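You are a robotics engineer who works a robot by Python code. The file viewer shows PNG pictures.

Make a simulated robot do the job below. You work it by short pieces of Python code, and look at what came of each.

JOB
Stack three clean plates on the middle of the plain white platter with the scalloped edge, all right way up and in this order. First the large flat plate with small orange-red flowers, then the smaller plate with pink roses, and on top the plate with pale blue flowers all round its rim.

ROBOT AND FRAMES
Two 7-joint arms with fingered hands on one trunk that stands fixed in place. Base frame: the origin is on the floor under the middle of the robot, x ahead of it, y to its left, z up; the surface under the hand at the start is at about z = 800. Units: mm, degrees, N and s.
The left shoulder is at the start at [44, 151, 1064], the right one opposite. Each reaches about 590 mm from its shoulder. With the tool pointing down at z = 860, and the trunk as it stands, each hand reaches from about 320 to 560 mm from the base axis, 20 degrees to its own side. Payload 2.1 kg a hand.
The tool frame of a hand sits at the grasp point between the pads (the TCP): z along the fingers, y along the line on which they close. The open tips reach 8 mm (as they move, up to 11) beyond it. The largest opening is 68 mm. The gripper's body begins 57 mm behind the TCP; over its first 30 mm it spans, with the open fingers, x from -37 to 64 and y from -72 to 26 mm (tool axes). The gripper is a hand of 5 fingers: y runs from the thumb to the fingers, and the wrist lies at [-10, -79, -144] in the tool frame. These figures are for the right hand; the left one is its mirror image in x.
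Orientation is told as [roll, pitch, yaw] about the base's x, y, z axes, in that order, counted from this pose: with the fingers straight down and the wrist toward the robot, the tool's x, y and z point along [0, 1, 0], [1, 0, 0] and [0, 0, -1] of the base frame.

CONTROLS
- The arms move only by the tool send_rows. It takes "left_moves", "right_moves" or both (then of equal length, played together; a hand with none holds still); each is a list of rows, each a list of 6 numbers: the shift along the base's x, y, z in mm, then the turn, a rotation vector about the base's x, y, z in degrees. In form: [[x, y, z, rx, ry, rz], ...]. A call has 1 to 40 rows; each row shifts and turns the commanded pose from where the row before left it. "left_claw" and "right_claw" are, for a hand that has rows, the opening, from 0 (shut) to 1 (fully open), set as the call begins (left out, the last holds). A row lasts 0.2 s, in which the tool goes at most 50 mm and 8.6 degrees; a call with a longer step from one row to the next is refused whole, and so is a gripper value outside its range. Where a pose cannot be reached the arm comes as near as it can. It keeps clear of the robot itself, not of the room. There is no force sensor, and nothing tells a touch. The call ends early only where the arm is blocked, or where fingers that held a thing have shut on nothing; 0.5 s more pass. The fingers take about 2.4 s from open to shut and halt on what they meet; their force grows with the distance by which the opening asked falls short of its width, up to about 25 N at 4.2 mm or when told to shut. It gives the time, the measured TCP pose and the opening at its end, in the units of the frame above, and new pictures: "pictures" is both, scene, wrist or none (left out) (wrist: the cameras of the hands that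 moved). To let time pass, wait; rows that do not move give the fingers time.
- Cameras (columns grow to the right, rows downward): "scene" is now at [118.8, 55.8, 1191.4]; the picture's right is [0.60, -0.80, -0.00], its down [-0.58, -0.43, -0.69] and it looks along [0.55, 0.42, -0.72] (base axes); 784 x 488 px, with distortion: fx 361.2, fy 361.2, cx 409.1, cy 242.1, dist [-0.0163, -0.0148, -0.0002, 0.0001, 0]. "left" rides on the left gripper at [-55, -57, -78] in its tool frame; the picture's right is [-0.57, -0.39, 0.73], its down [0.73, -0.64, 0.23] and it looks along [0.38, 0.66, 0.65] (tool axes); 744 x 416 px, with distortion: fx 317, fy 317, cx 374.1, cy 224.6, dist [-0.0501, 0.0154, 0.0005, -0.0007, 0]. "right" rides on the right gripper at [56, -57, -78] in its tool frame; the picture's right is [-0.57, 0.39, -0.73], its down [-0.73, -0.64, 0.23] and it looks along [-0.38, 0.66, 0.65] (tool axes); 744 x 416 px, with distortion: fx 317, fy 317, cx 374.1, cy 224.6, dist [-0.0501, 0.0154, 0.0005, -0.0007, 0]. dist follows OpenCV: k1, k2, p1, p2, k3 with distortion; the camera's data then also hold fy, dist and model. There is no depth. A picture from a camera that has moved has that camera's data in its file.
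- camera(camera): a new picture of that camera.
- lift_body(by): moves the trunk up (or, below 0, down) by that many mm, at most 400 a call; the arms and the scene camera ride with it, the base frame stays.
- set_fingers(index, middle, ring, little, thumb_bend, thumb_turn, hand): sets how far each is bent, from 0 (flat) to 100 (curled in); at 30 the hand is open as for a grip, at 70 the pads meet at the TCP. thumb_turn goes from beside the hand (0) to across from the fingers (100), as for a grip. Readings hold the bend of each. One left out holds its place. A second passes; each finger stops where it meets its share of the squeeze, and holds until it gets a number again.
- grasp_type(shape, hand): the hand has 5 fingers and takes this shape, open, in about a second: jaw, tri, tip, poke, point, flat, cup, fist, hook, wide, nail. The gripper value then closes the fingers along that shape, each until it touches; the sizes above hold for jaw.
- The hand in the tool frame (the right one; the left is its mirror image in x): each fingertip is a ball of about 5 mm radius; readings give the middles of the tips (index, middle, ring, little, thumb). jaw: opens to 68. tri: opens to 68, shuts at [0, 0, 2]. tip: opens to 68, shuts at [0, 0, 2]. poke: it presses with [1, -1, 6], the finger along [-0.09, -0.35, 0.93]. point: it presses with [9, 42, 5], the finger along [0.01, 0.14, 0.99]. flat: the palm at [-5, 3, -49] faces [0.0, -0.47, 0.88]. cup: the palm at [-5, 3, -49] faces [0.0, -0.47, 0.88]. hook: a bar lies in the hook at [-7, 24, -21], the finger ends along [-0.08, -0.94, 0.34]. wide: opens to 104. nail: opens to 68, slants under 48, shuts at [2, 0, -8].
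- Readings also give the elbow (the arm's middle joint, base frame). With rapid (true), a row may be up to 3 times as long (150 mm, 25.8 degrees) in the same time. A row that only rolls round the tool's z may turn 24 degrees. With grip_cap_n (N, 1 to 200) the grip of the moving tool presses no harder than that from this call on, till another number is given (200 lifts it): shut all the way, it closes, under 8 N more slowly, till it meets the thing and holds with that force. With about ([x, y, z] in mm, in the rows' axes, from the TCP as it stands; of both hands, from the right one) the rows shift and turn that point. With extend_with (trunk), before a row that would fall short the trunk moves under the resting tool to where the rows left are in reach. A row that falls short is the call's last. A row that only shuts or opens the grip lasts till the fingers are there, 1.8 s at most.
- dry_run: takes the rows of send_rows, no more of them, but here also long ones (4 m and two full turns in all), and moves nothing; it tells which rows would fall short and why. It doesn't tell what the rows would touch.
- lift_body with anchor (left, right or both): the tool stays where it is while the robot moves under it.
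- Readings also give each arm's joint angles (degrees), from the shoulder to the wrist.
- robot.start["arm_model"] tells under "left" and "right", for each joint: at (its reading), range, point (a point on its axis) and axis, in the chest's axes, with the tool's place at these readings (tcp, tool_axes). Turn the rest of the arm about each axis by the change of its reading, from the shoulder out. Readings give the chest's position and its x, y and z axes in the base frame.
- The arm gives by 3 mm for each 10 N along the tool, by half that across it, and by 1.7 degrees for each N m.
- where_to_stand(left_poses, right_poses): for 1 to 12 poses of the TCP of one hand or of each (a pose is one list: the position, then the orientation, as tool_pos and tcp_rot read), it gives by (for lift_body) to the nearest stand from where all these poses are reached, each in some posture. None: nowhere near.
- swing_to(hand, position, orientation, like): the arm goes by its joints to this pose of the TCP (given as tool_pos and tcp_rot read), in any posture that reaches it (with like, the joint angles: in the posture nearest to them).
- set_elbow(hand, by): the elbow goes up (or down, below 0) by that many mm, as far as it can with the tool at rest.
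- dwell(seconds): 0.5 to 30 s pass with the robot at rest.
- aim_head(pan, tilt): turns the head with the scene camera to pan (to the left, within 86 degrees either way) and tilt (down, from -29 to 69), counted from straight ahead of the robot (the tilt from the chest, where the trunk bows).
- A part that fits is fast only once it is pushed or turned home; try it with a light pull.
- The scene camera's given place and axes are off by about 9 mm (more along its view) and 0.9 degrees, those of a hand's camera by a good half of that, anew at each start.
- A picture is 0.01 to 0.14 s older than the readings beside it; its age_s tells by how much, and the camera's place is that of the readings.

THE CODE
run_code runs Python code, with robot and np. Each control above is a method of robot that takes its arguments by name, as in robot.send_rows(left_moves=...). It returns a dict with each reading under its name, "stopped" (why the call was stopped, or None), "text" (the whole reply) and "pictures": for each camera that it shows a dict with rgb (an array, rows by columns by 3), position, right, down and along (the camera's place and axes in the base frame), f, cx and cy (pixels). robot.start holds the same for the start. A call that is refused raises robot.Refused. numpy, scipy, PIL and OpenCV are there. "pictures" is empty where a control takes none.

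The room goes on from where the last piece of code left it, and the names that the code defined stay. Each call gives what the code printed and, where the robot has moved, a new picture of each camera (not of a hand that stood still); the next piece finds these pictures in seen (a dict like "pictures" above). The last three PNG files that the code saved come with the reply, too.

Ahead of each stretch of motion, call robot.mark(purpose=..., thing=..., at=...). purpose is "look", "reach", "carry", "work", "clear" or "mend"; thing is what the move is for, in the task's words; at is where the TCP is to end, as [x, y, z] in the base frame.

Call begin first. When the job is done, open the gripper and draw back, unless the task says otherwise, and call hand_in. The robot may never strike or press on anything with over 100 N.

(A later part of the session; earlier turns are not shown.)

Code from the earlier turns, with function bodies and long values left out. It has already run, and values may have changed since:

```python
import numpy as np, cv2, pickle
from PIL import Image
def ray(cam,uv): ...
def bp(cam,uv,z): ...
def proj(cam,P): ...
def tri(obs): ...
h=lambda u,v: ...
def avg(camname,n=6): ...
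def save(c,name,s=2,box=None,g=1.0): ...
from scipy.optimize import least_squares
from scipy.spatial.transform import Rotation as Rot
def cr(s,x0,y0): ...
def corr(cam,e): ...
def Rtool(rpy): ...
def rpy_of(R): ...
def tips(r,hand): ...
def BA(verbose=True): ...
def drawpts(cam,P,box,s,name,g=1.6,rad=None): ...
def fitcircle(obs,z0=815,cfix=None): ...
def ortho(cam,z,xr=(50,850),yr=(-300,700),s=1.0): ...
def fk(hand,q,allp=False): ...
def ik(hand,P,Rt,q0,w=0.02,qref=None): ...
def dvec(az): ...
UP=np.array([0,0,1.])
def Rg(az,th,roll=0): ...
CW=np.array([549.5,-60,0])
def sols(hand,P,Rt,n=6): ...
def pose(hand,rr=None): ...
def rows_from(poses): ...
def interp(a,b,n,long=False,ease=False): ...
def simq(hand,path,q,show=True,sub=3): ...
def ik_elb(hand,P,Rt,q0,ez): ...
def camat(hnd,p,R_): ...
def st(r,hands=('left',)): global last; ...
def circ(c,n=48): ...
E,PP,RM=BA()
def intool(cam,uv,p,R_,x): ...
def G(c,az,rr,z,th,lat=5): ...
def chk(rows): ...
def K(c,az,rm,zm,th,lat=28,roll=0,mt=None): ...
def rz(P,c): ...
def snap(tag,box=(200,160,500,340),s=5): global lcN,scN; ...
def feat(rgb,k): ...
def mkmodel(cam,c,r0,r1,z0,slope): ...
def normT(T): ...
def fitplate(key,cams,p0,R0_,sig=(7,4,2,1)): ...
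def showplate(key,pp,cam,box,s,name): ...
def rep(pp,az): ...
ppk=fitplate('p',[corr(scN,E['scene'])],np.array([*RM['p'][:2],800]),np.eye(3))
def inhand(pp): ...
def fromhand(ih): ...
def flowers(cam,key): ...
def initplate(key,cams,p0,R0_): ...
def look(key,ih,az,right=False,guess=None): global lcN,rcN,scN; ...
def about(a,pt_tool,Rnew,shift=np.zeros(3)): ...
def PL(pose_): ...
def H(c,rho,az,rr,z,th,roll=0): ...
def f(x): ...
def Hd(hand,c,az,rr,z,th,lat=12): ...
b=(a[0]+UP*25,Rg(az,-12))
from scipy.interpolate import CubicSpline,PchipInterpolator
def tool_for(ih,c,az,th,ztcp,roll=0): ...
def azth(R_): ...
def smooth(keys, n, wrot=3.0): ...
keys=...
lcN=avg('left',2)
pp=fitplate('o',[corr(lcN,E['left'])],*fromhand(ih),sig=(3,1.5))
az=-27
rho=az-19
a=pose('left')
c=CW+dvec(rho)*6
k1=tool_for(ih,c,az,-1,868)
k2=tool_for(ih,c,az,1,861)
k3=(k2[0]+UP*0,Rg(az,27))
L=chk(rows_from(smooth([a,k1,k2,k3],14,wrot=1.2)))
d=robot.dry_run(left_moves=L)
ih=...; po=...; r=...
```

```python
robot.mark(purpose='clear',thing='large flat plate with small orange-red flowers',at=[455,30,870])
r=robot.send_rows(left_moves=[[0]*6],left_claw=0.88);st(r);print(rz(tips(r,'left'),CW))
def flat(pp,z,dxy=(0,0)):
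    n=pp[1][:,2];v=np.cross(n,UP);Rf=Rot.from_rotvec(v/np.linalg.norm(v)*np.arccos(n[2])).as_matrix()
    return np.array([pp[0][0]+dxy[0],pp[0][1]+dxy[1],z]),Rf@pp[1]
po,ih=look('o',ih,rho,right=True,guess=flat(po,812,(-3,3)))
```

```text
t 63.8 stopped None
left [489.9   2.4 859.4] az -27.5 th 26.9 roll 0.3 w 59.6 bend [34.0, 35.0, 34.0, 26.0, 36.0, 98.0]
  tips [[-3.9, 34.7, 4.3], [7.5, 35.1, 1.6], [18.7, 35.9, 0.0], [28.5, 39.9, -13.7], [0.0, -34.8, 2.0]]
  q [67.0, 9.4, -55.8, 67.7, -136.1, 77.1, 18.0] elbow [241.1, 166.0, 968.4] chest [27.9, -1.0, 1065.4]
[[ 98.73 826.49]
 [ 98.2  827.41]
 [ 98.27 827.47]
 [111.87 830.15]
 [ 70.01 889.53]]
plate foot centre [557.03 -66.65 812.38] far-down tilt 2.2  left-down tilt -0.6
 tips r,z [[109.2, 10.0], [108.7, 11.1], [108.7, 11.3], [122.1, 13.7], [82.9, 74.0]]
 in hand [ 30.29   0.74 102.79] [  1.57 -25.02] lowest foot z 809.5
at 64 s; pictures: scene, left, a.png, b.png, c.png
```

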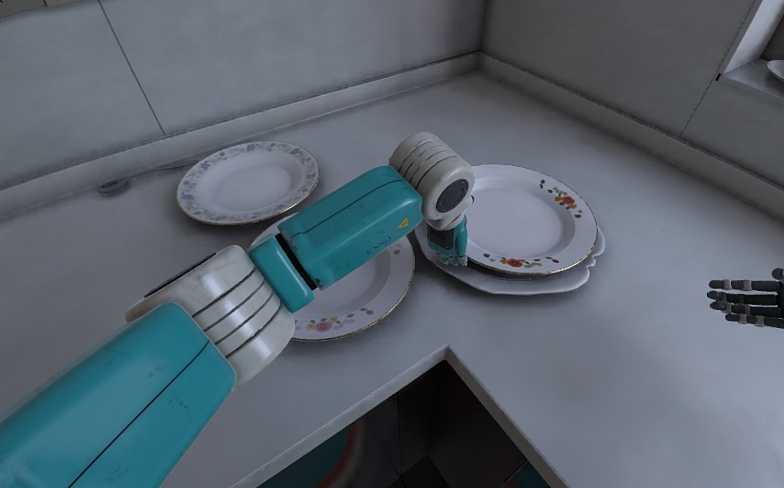

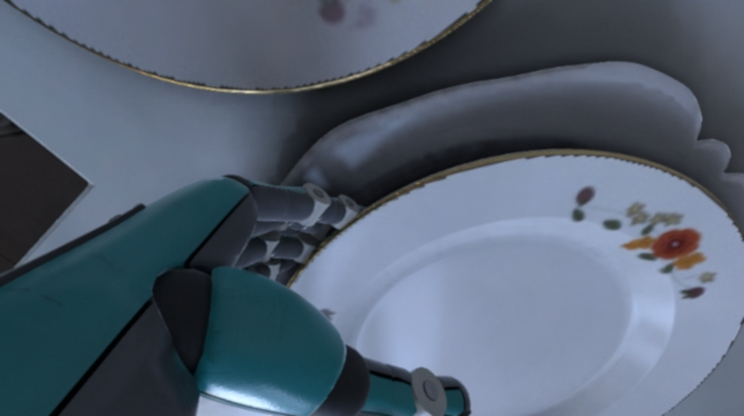

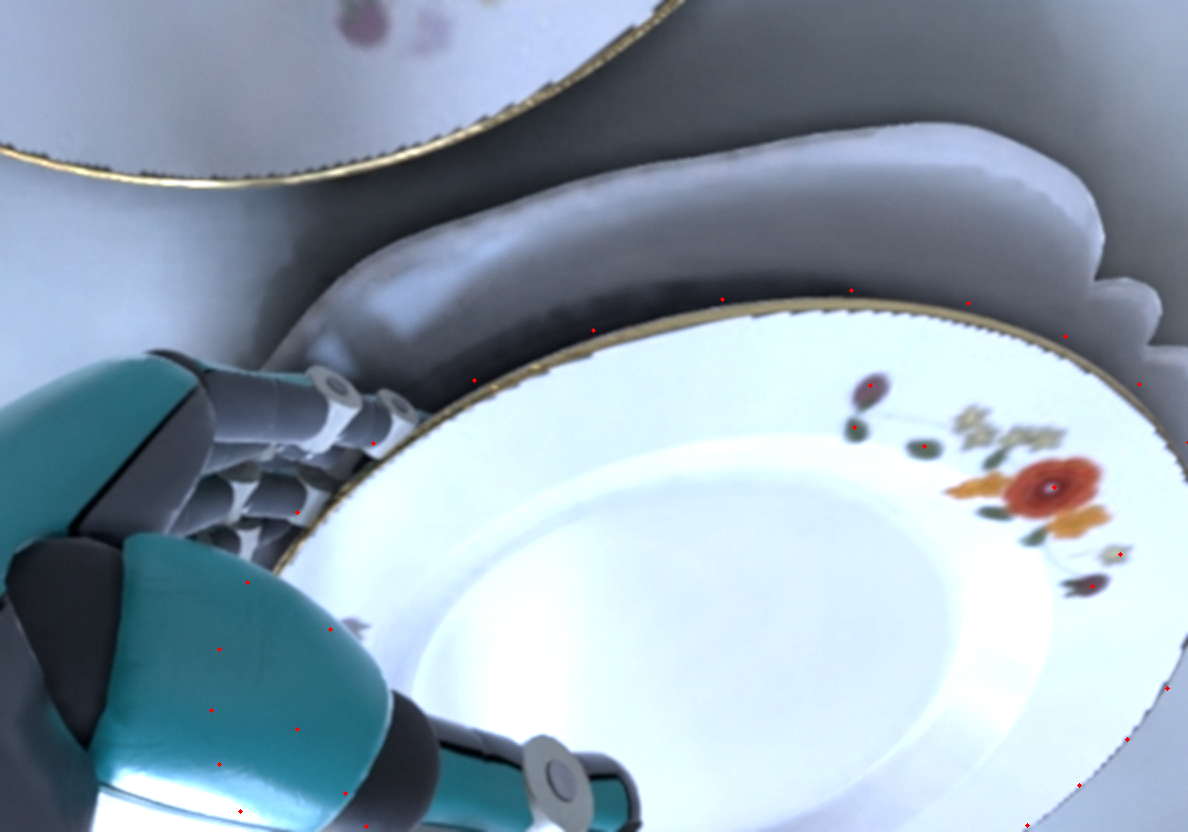

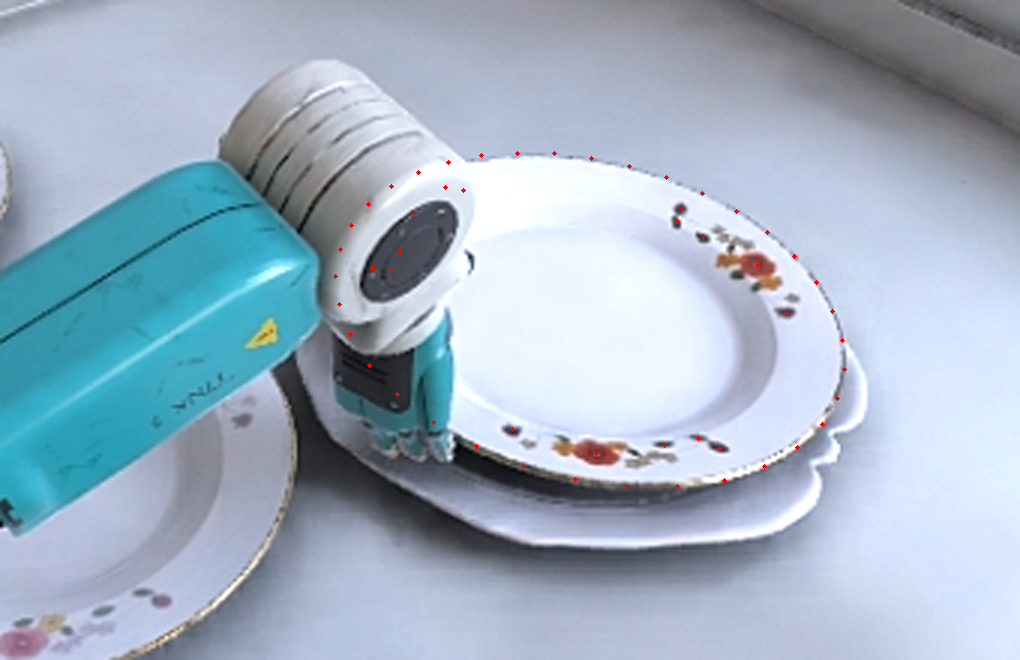

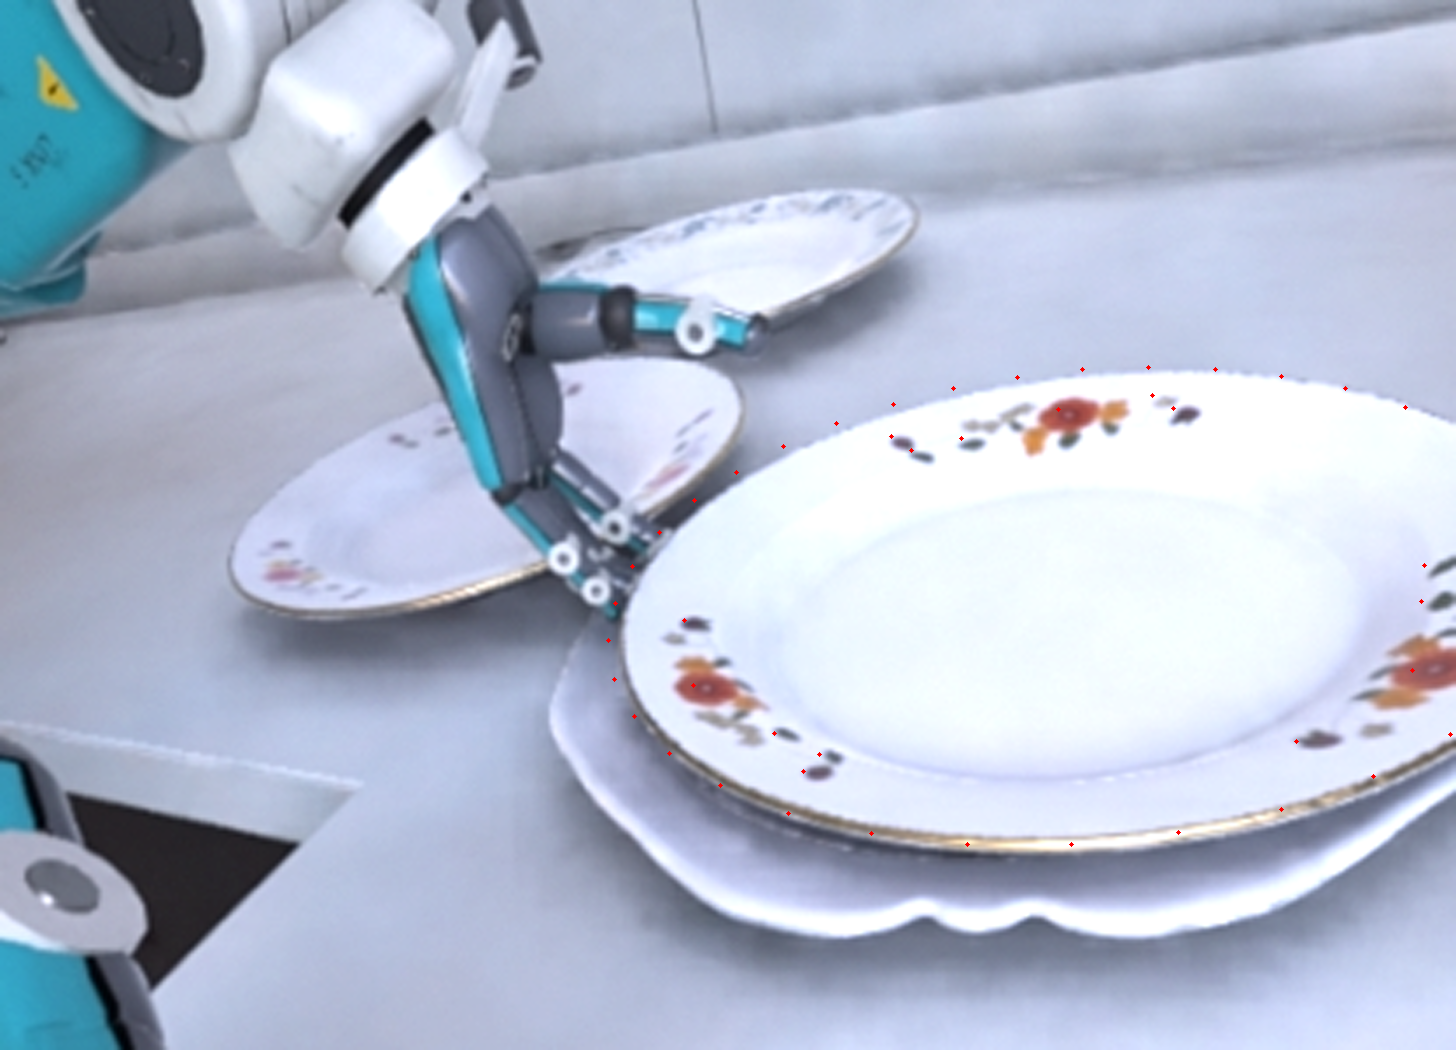

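```python
dd=dvec(142)
L=[[*(dd*s+UP*u),0,0,0] for s,u in [(2,-0.3),(3,-0.3),(3,0),(3,0.3),(4,1),(5,3),(4,9),(0,8)]]
r=robot.send_rows(left_moves=L);st(r);print(rz(tips(r,'left'),CW))
scN=avg('scene',3);lcN=avg('left',3);rcN=avg('right',3)
cams=[corr(scN,E['scene']),corr(lcN,E['left']),corr(rcN,E['right'])]
po=fitplate('o',cams,*initplate('o',cams,*flat(po,809)),sig=(3,1.5));rep(po,rho)
def overlay(key,pp,cams):
    W=circ([CW[0],CW[1],820,111.4],24)
    P=np.vstack([circ([0,0,RM[key][2]-800,RM[key][3]],36)@pp[1].T+pp[0],[[600,59.4,824.4],[618,48.6,826],[478.4,-169.6,822.2],[497,-178.9,823.7]]])
    drawpts(cams[0],P,(380,120,660,320),4,'a.png',g=1.4);drawpts(cams[1],P,(250,0,744,416),2.2,'b.png',g=1.5)
    Image.fromarray(np.rot90(drawpts(cams[2],P,(100,0,360,340),3,None,g=1.4),-1)).save('c.png')
overlay('o',po,cams)
```

```text
t 66.7 stopped None
left [469.4  17.7 881.9] az -27.5 th 26.9 roll 0.3 w 59.0 bend [35.0, 35.0, 35.0, 35.0, 36.0, 98.0]
  tips [[-4.2, 33.8, 2.2], [6.6, 34.5, 2.2], [18.1, 34.9, 0.2], [28.4, 34.1, -11.2], [0.0, -34.8, 2.0]]
  q [65.9, 16.2, -54.3, 82.0, -134.3, 84.2, 22.4] elbow [235.5, 188.3, 968.4] chest [29.5, -0.9, 1064.9]
[[125.52 850.74]
 [123.14 850.17]
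 [123.24 850.79]
 [132.3  856.71]
 [ 95.01 912.03]]
plate foot centre [559.7  -68.37 808.25] far-down tilt 0.1  left-down tilt -0.5
 tips r,z [[138.8, 42.2], [136.4, 41.7], [136.4, 42.4], [145.3, 48.4], [108.4, 103.5]]
at 67 s; pictures: scene, left, a.png, b.png, c.png
```

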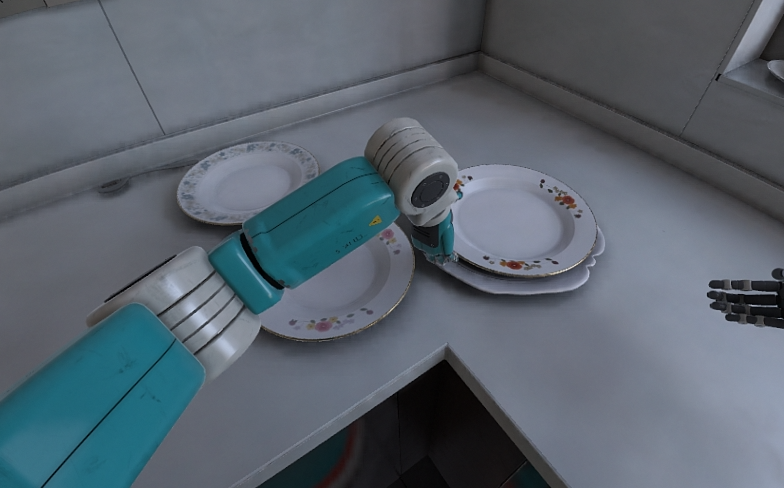

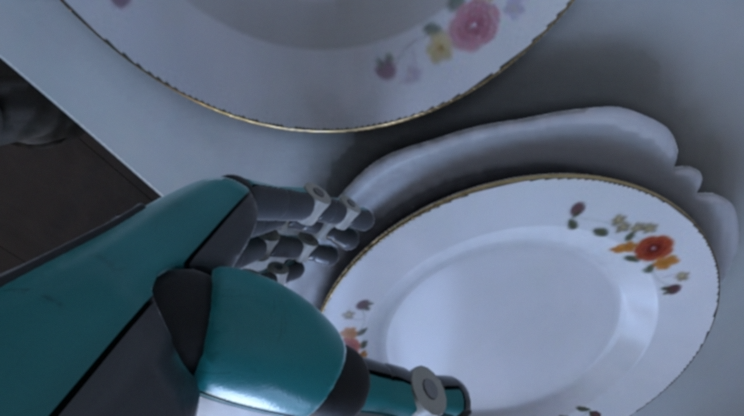

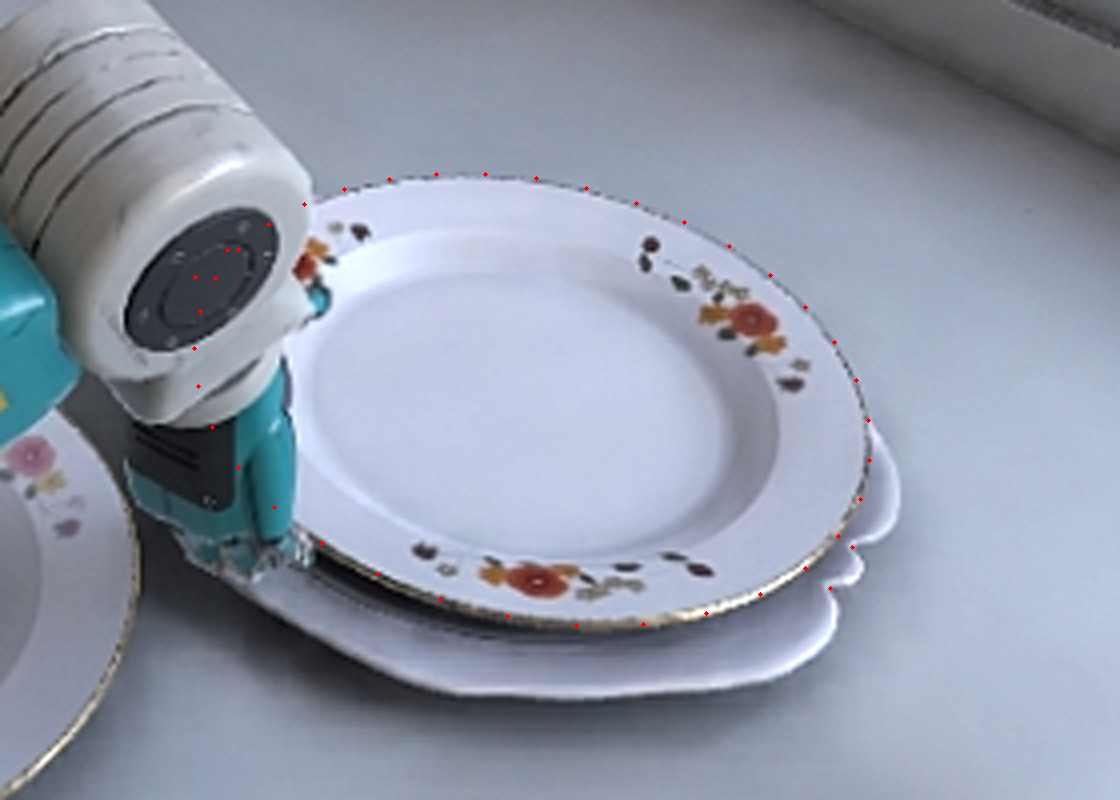

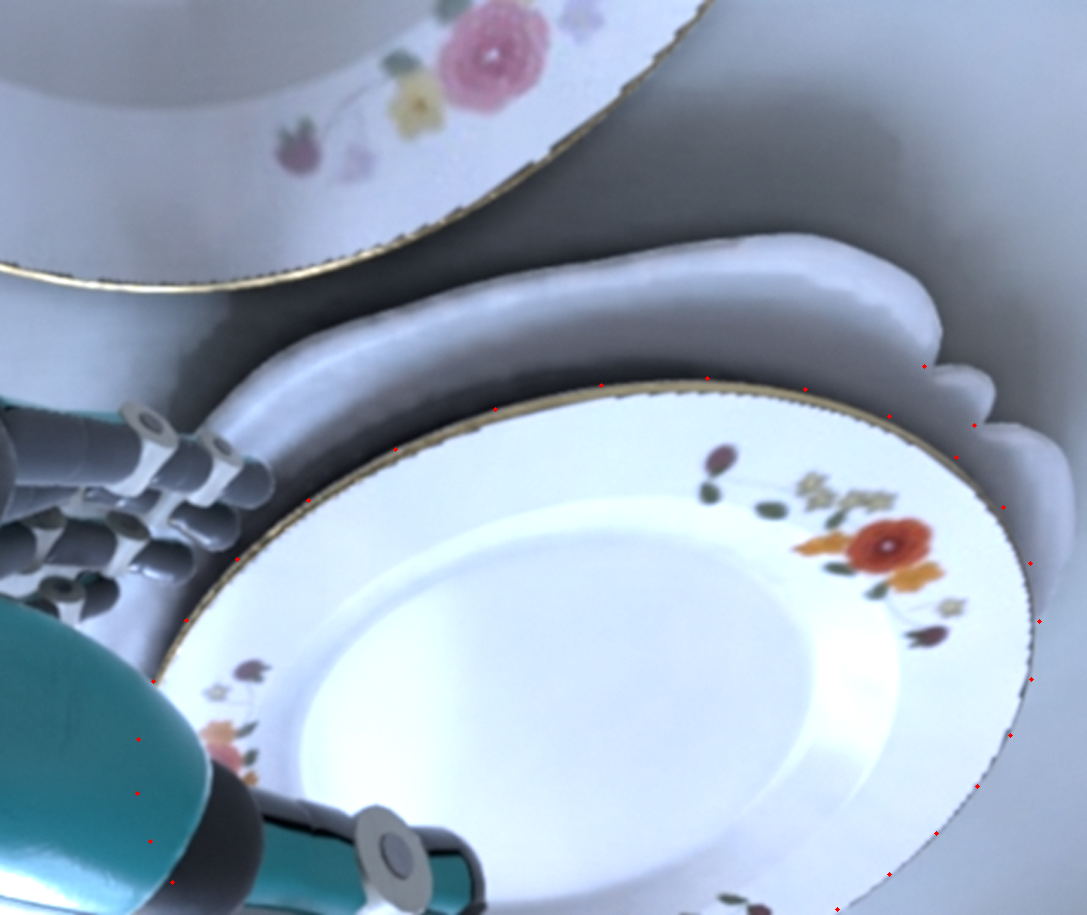

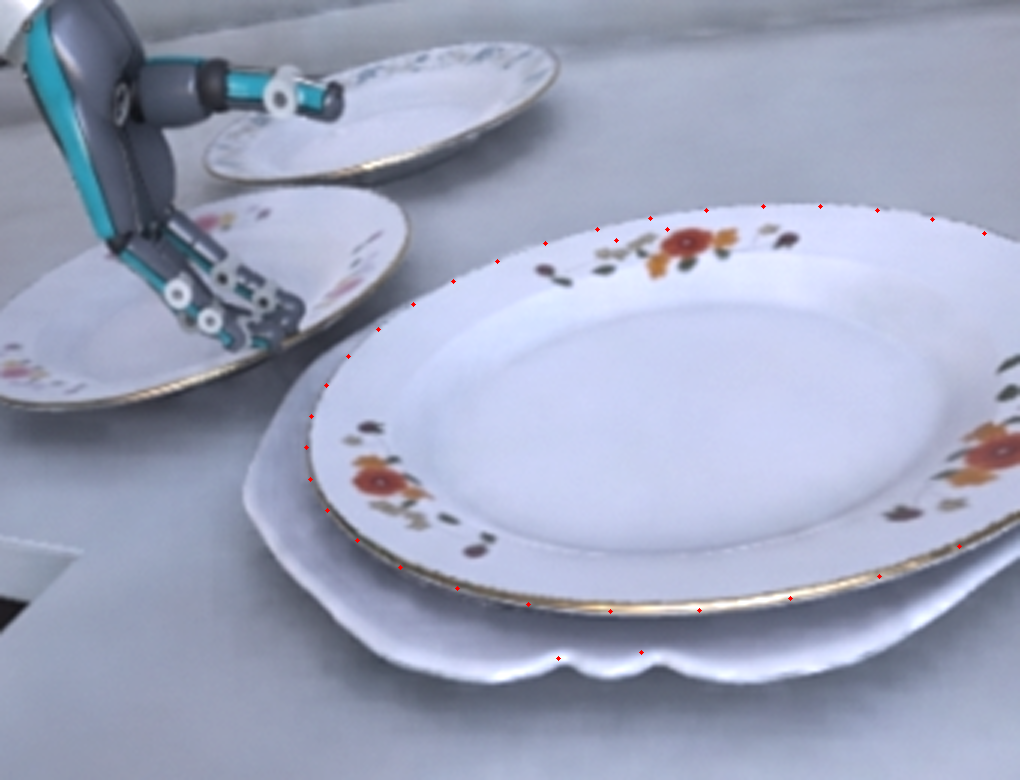

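```python
robot.mark(purpose='work',thing='large flat plate with small orange-red flowers',at=[503,-22,868])
r=robot.set_fingers(index=18,middle=61,ring=61,little=61,hand='left');st(r)
it=np.array(r['left_fingertips'][0])
off=(CW-po[0])[:2];dist=np.linalg.norm(off);u=np.array([*off/dist,0]);print(dist,u)
Rh=Rg(-30,16)
def hook(rr,z): return (np.array([*po[0][:2],z])+u*rr-Rh@it,Rh)
a=pose('left');print(a[0]+a[1]@it)
keys=[a,hook(105,848),hook(72,840),hook(72,823)]
L=chk(rows_from(smooth(keys,8)+interp(keys[-1],hook(92,822.5),6,ease=True)))
d=robot.dry_run(left_moves=L);print(d['text'])
if 'every row is in reach' in d['text']:
    r=robot.send_rows(left_moves=L);st(r)
    scN=avg('scene',3);lcN=avg('left',3);rcN=avg('right',3)
    cams=[corr(scN,E['scene']),corr(lcN,E['left']),corr(rcN,E['right'])]
    po2=fitplate('o',cams,*initplate('o',cams,po[0]+u*8,po[1]),sig=(3,1.5));rep(po2,rho);overlay('o',po2,cams)
```

```text
t 67.8 stopped None
left [469.3  17.9 882.1] az -27.4 th 26.9 roll 0.3 w 70.0 bend [18.0, 60.0, 60.0, 57.0, 36.0, 98.0]
  tips [[-4.6, 49.3, -3.2], [6.8, 13.0, 3.1], [18.0, 13.3, -0.2], [28.7, 15.9, -7.3], [0.0, -34.8, 2.0]]
  q [65.8, 16.2, -54.3, 82.2, -134.3, 84.3, 22.4] elbow [235.5, 188.3, 968.4] chest [29.5, -0.9, 1064.9]
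13.192282026528092 [-0.77  0.63  0.  ]
[448.94  33.32 839.56]
every row is in reach
left fingertips at the last pose, as now bent (base frame): [[488.0, -10.0, 822.0], [496.0, -28.0, 855.0], [488.0, -36.0, 856.0], [476.0, -42.0, 855.0], [510.0, -28.0, 901.0]]
t 71.1 stopped None
left [500.3 -22.7 868.6] az -29.7 th 15.9 roll 0.1 w 65.0 bend [23.0, 60.0, 61.0, 61.0, 36.0, 98.0]
  tips [[-4.8, 44.7, -0.6], [6.8, 13.0, 3.1], [18.0, 13.3, -0.2], [28.1, 13.7, -7.8], [0.0, -34.8, 2.0]]
  q [67.1, 9.7, -61.1, 68.4, -137.9, 63.5, 20.8] elbow [241.7, 165.6, 971.5] chest [29.1, -2.5, 1066.8]
plate foot centre [555.72 -64.73 808.35] far-down tilt -0.2  left-down tilt -0.5
 tips r,z [[82.9, 17.8], [69.3, 47.3], [73.0, 48.1], [82.1, 49.9], [57.8, 93.5]]
at 71 s; pictures: scene, left, a.png, b.png, c.png
```

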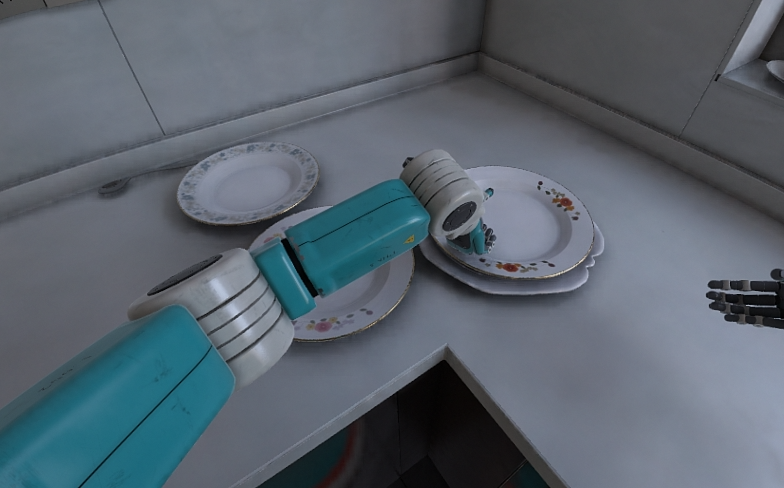

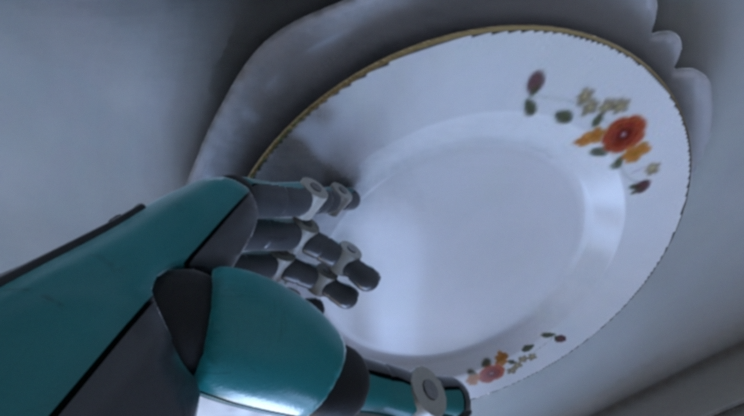

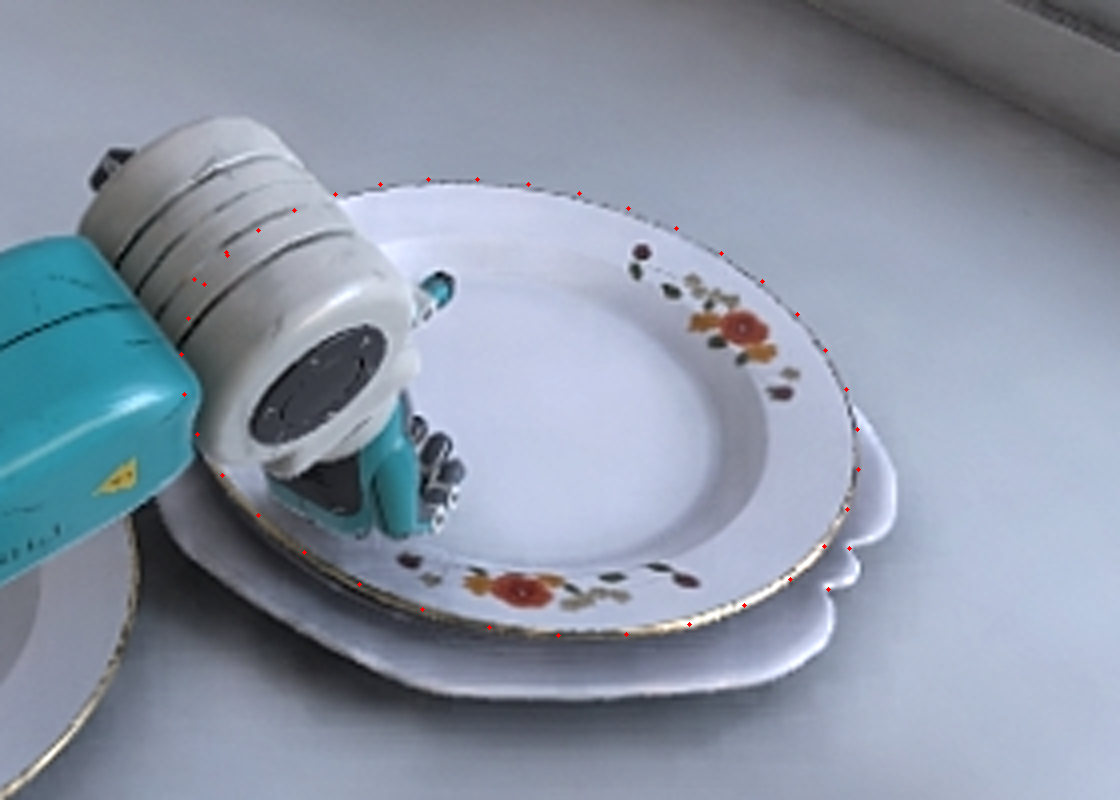

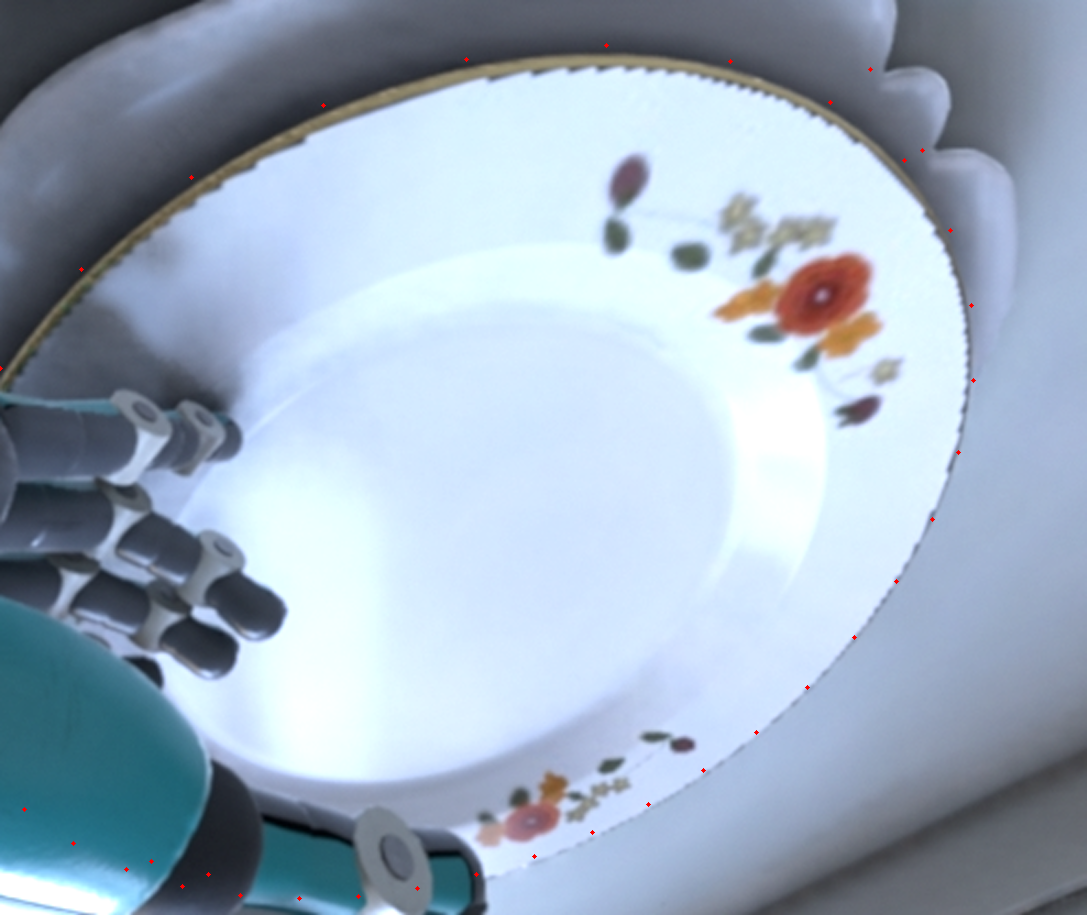

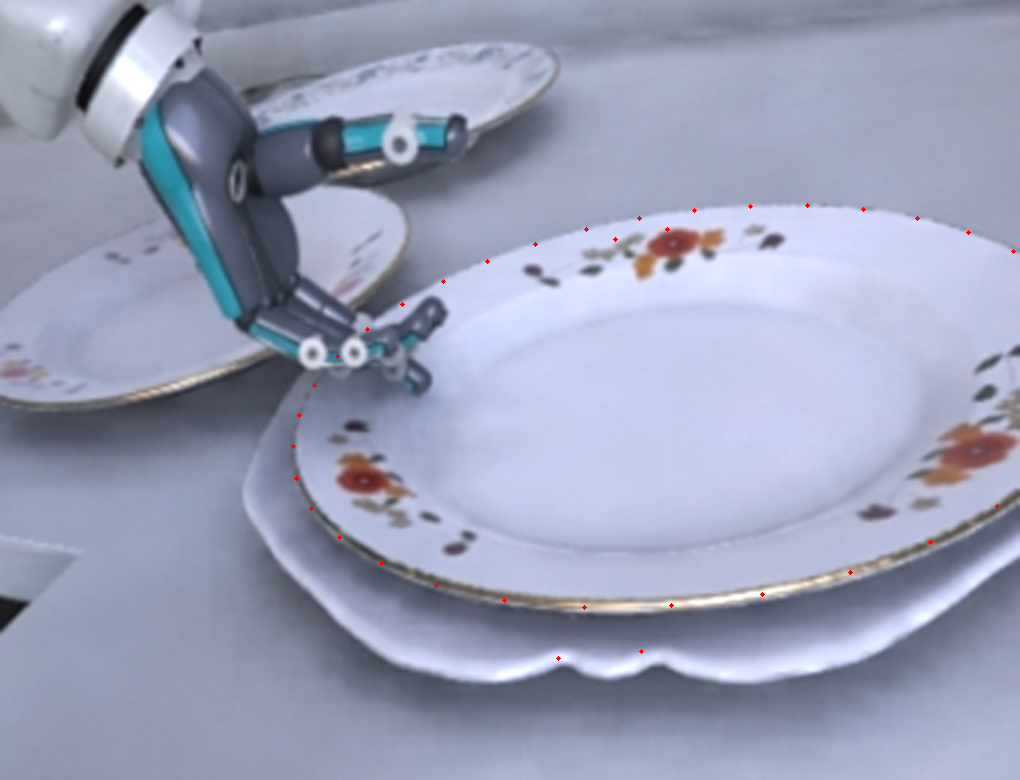

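```python
off=(CW-po2[0])[:2];u=np.array([*off/np.linalg.norm(off),0])
L=[[*(u*s+UP*w_),0,0,0] for s,w_ in [(2.5,-0.3),(3,-0.3),(2.6,0),(0,0),(-3,10),(0,18)]]
r=robot.send_rows(left_moves=L);st(r)
CPk=np.array([*ppk[0][:2],0]);az=-30
tgt=Hd('left',CPk,az,85.3,823.5,26,33)
robot.mark(purpose='reach',thing='smaller plate with pink roses',at=[float(v) for v in tgt[0]])
a=pose('left')
keys=[a,Hd('left',CPk,az,40,897,20,-60),Hd('left',CPk,az,122,872,25,26),Hd('left',CPk,az,124,830,26,33)]
L=chk(rows_from(smooth(keys,15)))
d=robot.dry_run(left_moves=L);print(d['text'])
if 'every row is in reach' in d['text']:
    r=robot.send_rows(left_moves=L,left_claw=0.22);st(r)
    scN=avg('scene',3);lcN=avg('left',3);rcN=avg('right',3)
    cams=[corr(scN,E['scene']),corr(lcN,E['left']),corr(rcN,E['right'])]
    po=fitplate('o',[cams[0],cams[2]],*initplate('o',[cams[0],cams[2]],po2[0]+u*7,po2[1]),sig=(3,1.5));print('orange',po[0],po[0]-CW)
    overlay('o',po,cams)
    ppk=fitplate('p',cams[:2],*ppk,sig=(3,1.5));rep(ppk,az)
    showplate('p',ppk,cams[1],(150,0,744,416),2,'b.png')
```

```text
t 72.7 stopped None
left [495.7 -19.7 895. ] az -29.9 th 16.2 roll 0.1 w 69.5 bend [18.0, 60.0, 61.0, 61.0, 36.0, 98.0]
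  tips [[-6.1, 48.7, -3.4], [6.8, 13.0, 3.1], [18.0, 13.3, -0.2], [28.1, 13.7, -7.8], [0.0, -34.8, 2.0]]
  q [69.6, 11.6, -59.9, 74.0, -136.2, 69.1, 22.5] elbow [249.8, 173.2, 979.5] chest [29.1, -2.2, 1066.8]
every row is in reach
left fingertips at the last pose, as now bent (base frame): [[313.0, 277.0, 788.0], [325.0, 255.0, 817.0], [317.0, 247.0, 819.0], [305.0, 242.0, 821.0], [345.0, 251.0, 861.0]]
t 76.4 stopped None
left [330.6 262.7 831.5] az -30.1 th 25.8 roll -0.0 w 14.6 bend [61.0, 58.0, 67.0, 63.0, 62.0, 100.0]
  tips [[-3.8, 11.8, 2.8], [7.7, 13.5, 3.7], [16.6, 8.0, -1.3], [28.1, 11.7, -7.6], [-0.2, -13.0, 1.8]]
  q [31.6, 88.6, -51.5, 115.6, -102.6, 40.2, -1.3] elbow [71.3, 366.4, 1048.0] chest [27.5, 1.4, 1066.1]
orange [551.48 -60.8  807.56] [  1.98  -0.8  807.56]
plate foot centre [415.02 180.99 774.12] far-down tilt 23.5  left-down tilt 11.8
 tips r,z [[129.3, 0.9], [126.1, -3.2], [129.6, 0.5], [135.5, -5.3], [127.6, 24.4]]
at 76 s; pictures: scene, left, a.png, c.png, b.png
```

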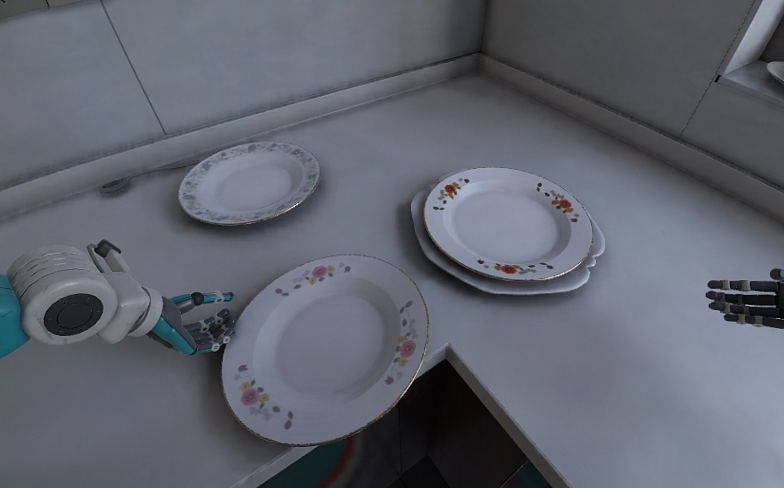

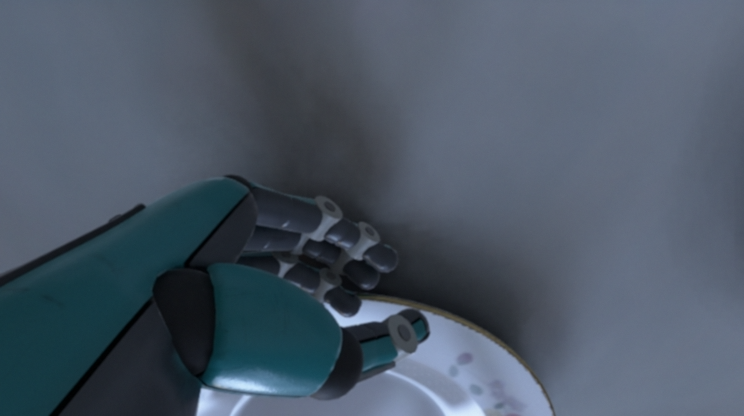

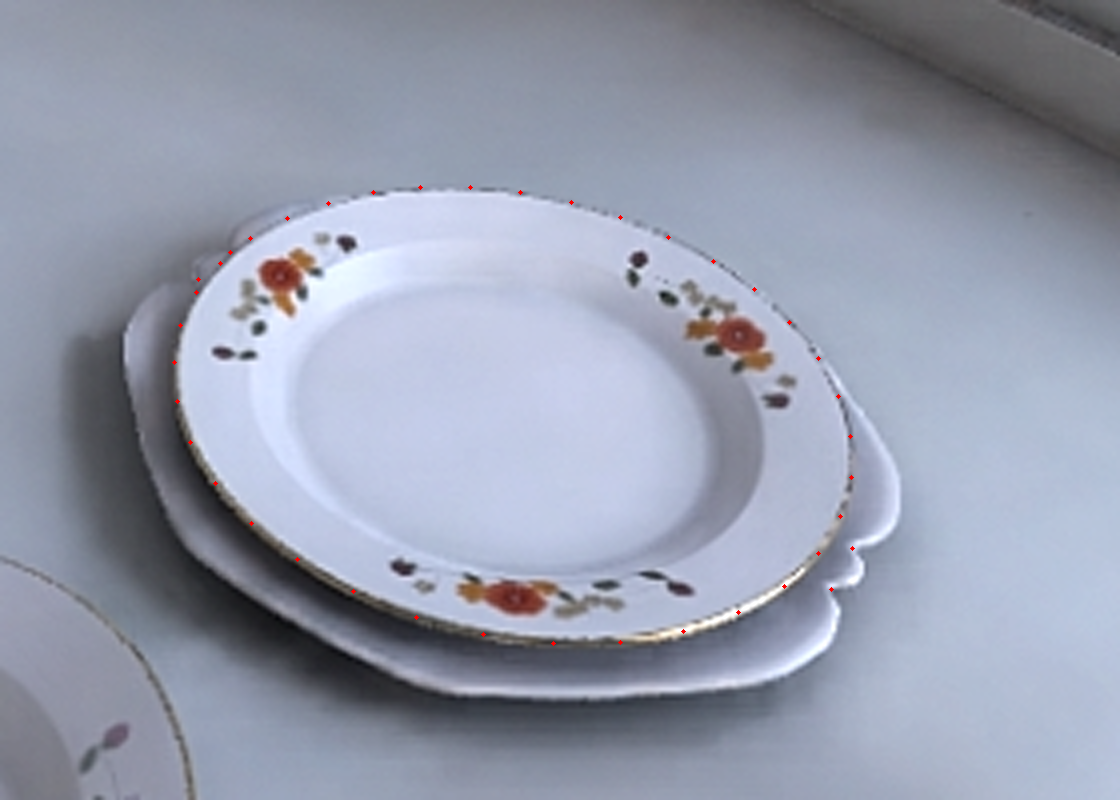

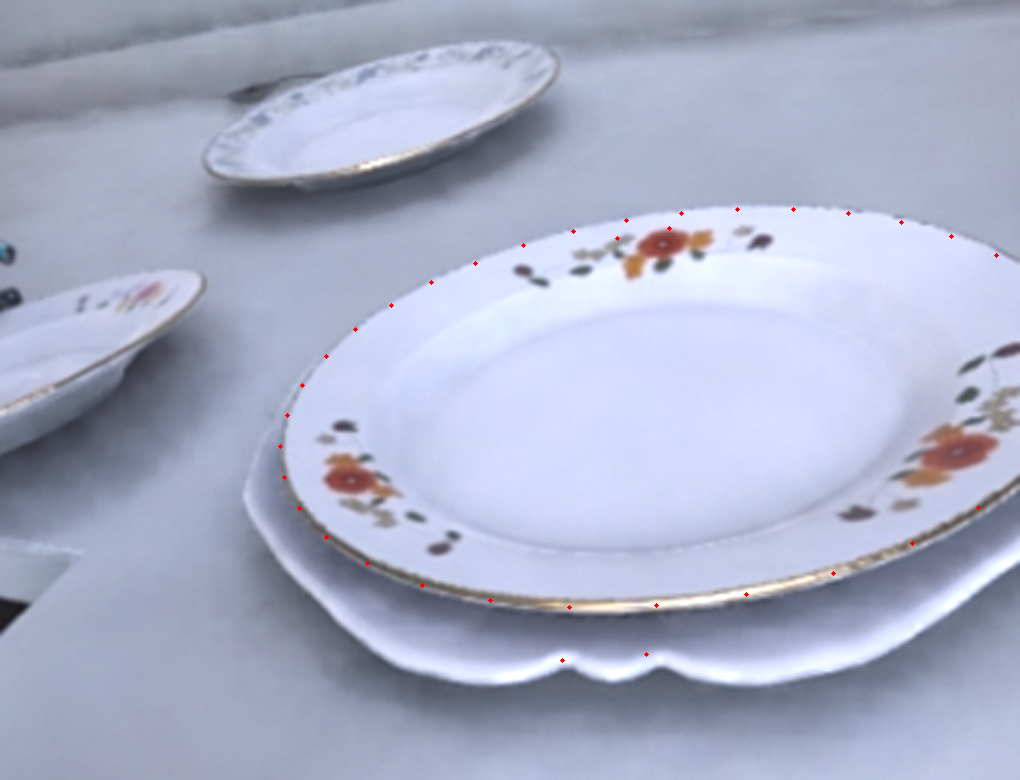

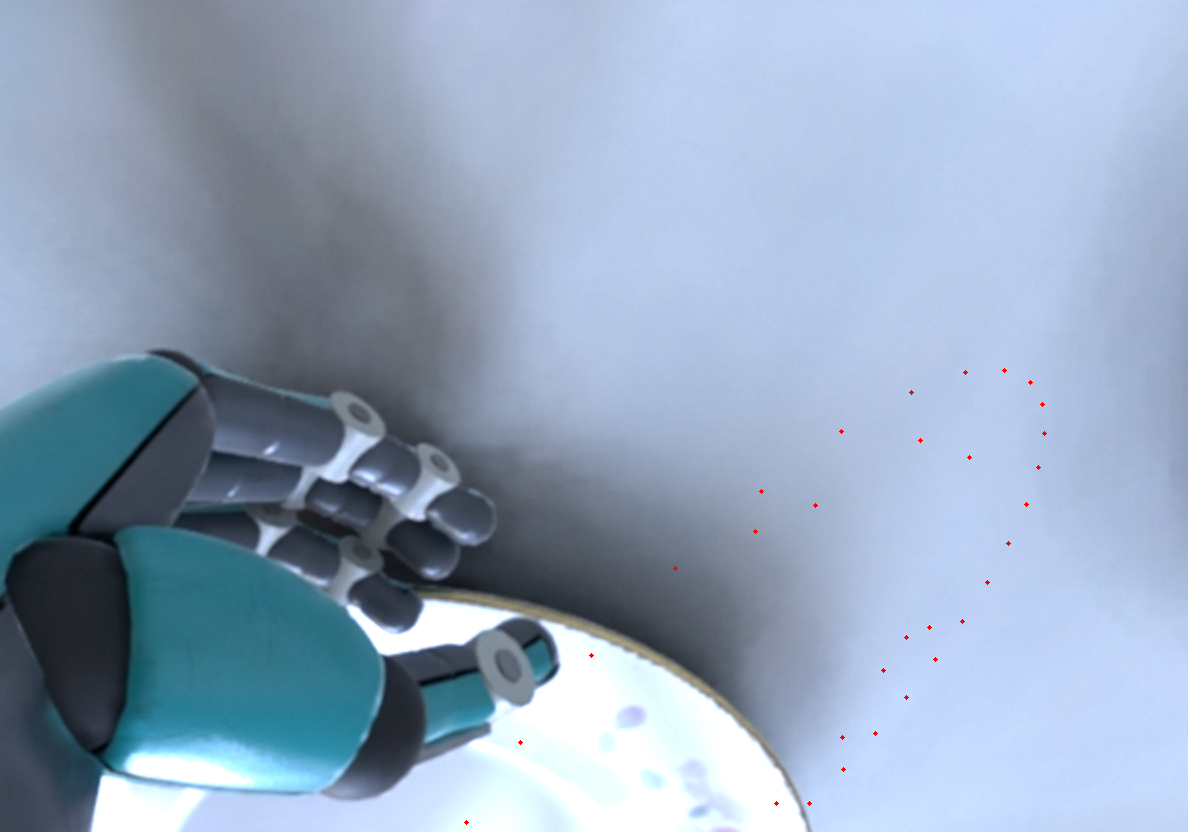

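```python
print(np.array(L).round(1))
fl=flowers(cams[0],'p');print(fl)
Q=np.array([PP['p'+k]-[*RM['p'][:2],800] for k in 'ABC'])
uvs=[(407,348.5),(319.5,271.5),(250,396.5)]
best=[]
for sh in range(3):
    def f(x): return (proj(cams[0],Q@Rot.from_rotvec(x[3:]).as_matrix().T+x[:3])-np.roll(uvs,-sh,0)).ravel()
    s=least_squares(f,[340,140,810,-.2,0,(-0.9+2.09*sh)]);n=Rot.from_rotvec(s.x[3:]).as_matrix()[:,2];print(sh,s.x,n,s.cost);best.append(s.x)
x=best[0];ppk=fitplate('p',cams[:1],x[:3],Rot.from_rotvec(x[3:]).as_matrix(),sig=(3,1.5));rep(ppk,-90)
print((circ([0,0,0,60])@ppk[1].T+ppk[0])[:,2].min())
showplate('p',ppk,cams[0],(140,230,460,460),4,'a.png');showplate('p',ppk,cams[1],(150,150,650,416),2.5,'b.png');
```

```text
[[ -6.6   4.4   0.2   0.1  -0.   -0. ]
 [-15.5  11.    0.4   0.1   0.1  -0. ]
 [-23.3  18.3   0.5   0.1   0.3  -0. ]
 [-23.7  21.4   0.4   0.2   0.4  -0. ]
 [-21.2  22.5   0.3   0.3   0.5  -0. ]
 [-18.5  23.4   0.1   0.3   0.6  -0. ]
 [-15.5  24.2   0.1   0.4   0.6  -0. ]
 [-12.4  25.    0.    0.4   0.7  -0. ]
 [-10.   28.7  -1.    0.5   0.8  -0. ]
 [ -9.3  34.9  -4.1   0.7   1.1  -0. ]
 [ -7.2  32.8  -7.1   0.7   1.2   0. ]
 [ -3.7  21.9  -9.6   0.6   1.1   0. ]
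 [ -0.    7.4 -16.9   0.4   0.7  -0. ]
 [  0.9   2.5 -19.8   0.2   0.3   0. ]
 [  0.7   0.3  -8.5   0.1   0.1   0. ]]
[(array([319.11, 271.55]), np.int32(96)), (array([407.2 , 348.57]), np.int32(158)), (array([249.79, 396.47]), np.int32(172))]
0 [318.11 132.46 808.16  -0.14  -0.08  -0.9 ] [-0.01  0.15  0.99] 3.6350710512584224e-27
1 [318.62 132.3  807.92  -0.14   0.08   1.19] [-0.01  0.15  0.99] 3.6350710512584224e-27
2 [317.95 132.07 809.21   0.02   0.28   3.27] [-0.    0.17  0.99] 1.655976812239948e-26
plate foot centre [317.3  131.68 810.05] far-down tilt -9.0  left-down tilt -0.3
 tips r,z [[133.1, 30.7], [123.1, 27.2], [115.2, 33.3], [109.6, 31.7], [122.5, 51.8]]
800.6461291846991
at 76 s; pictures: a.png, b.png
```

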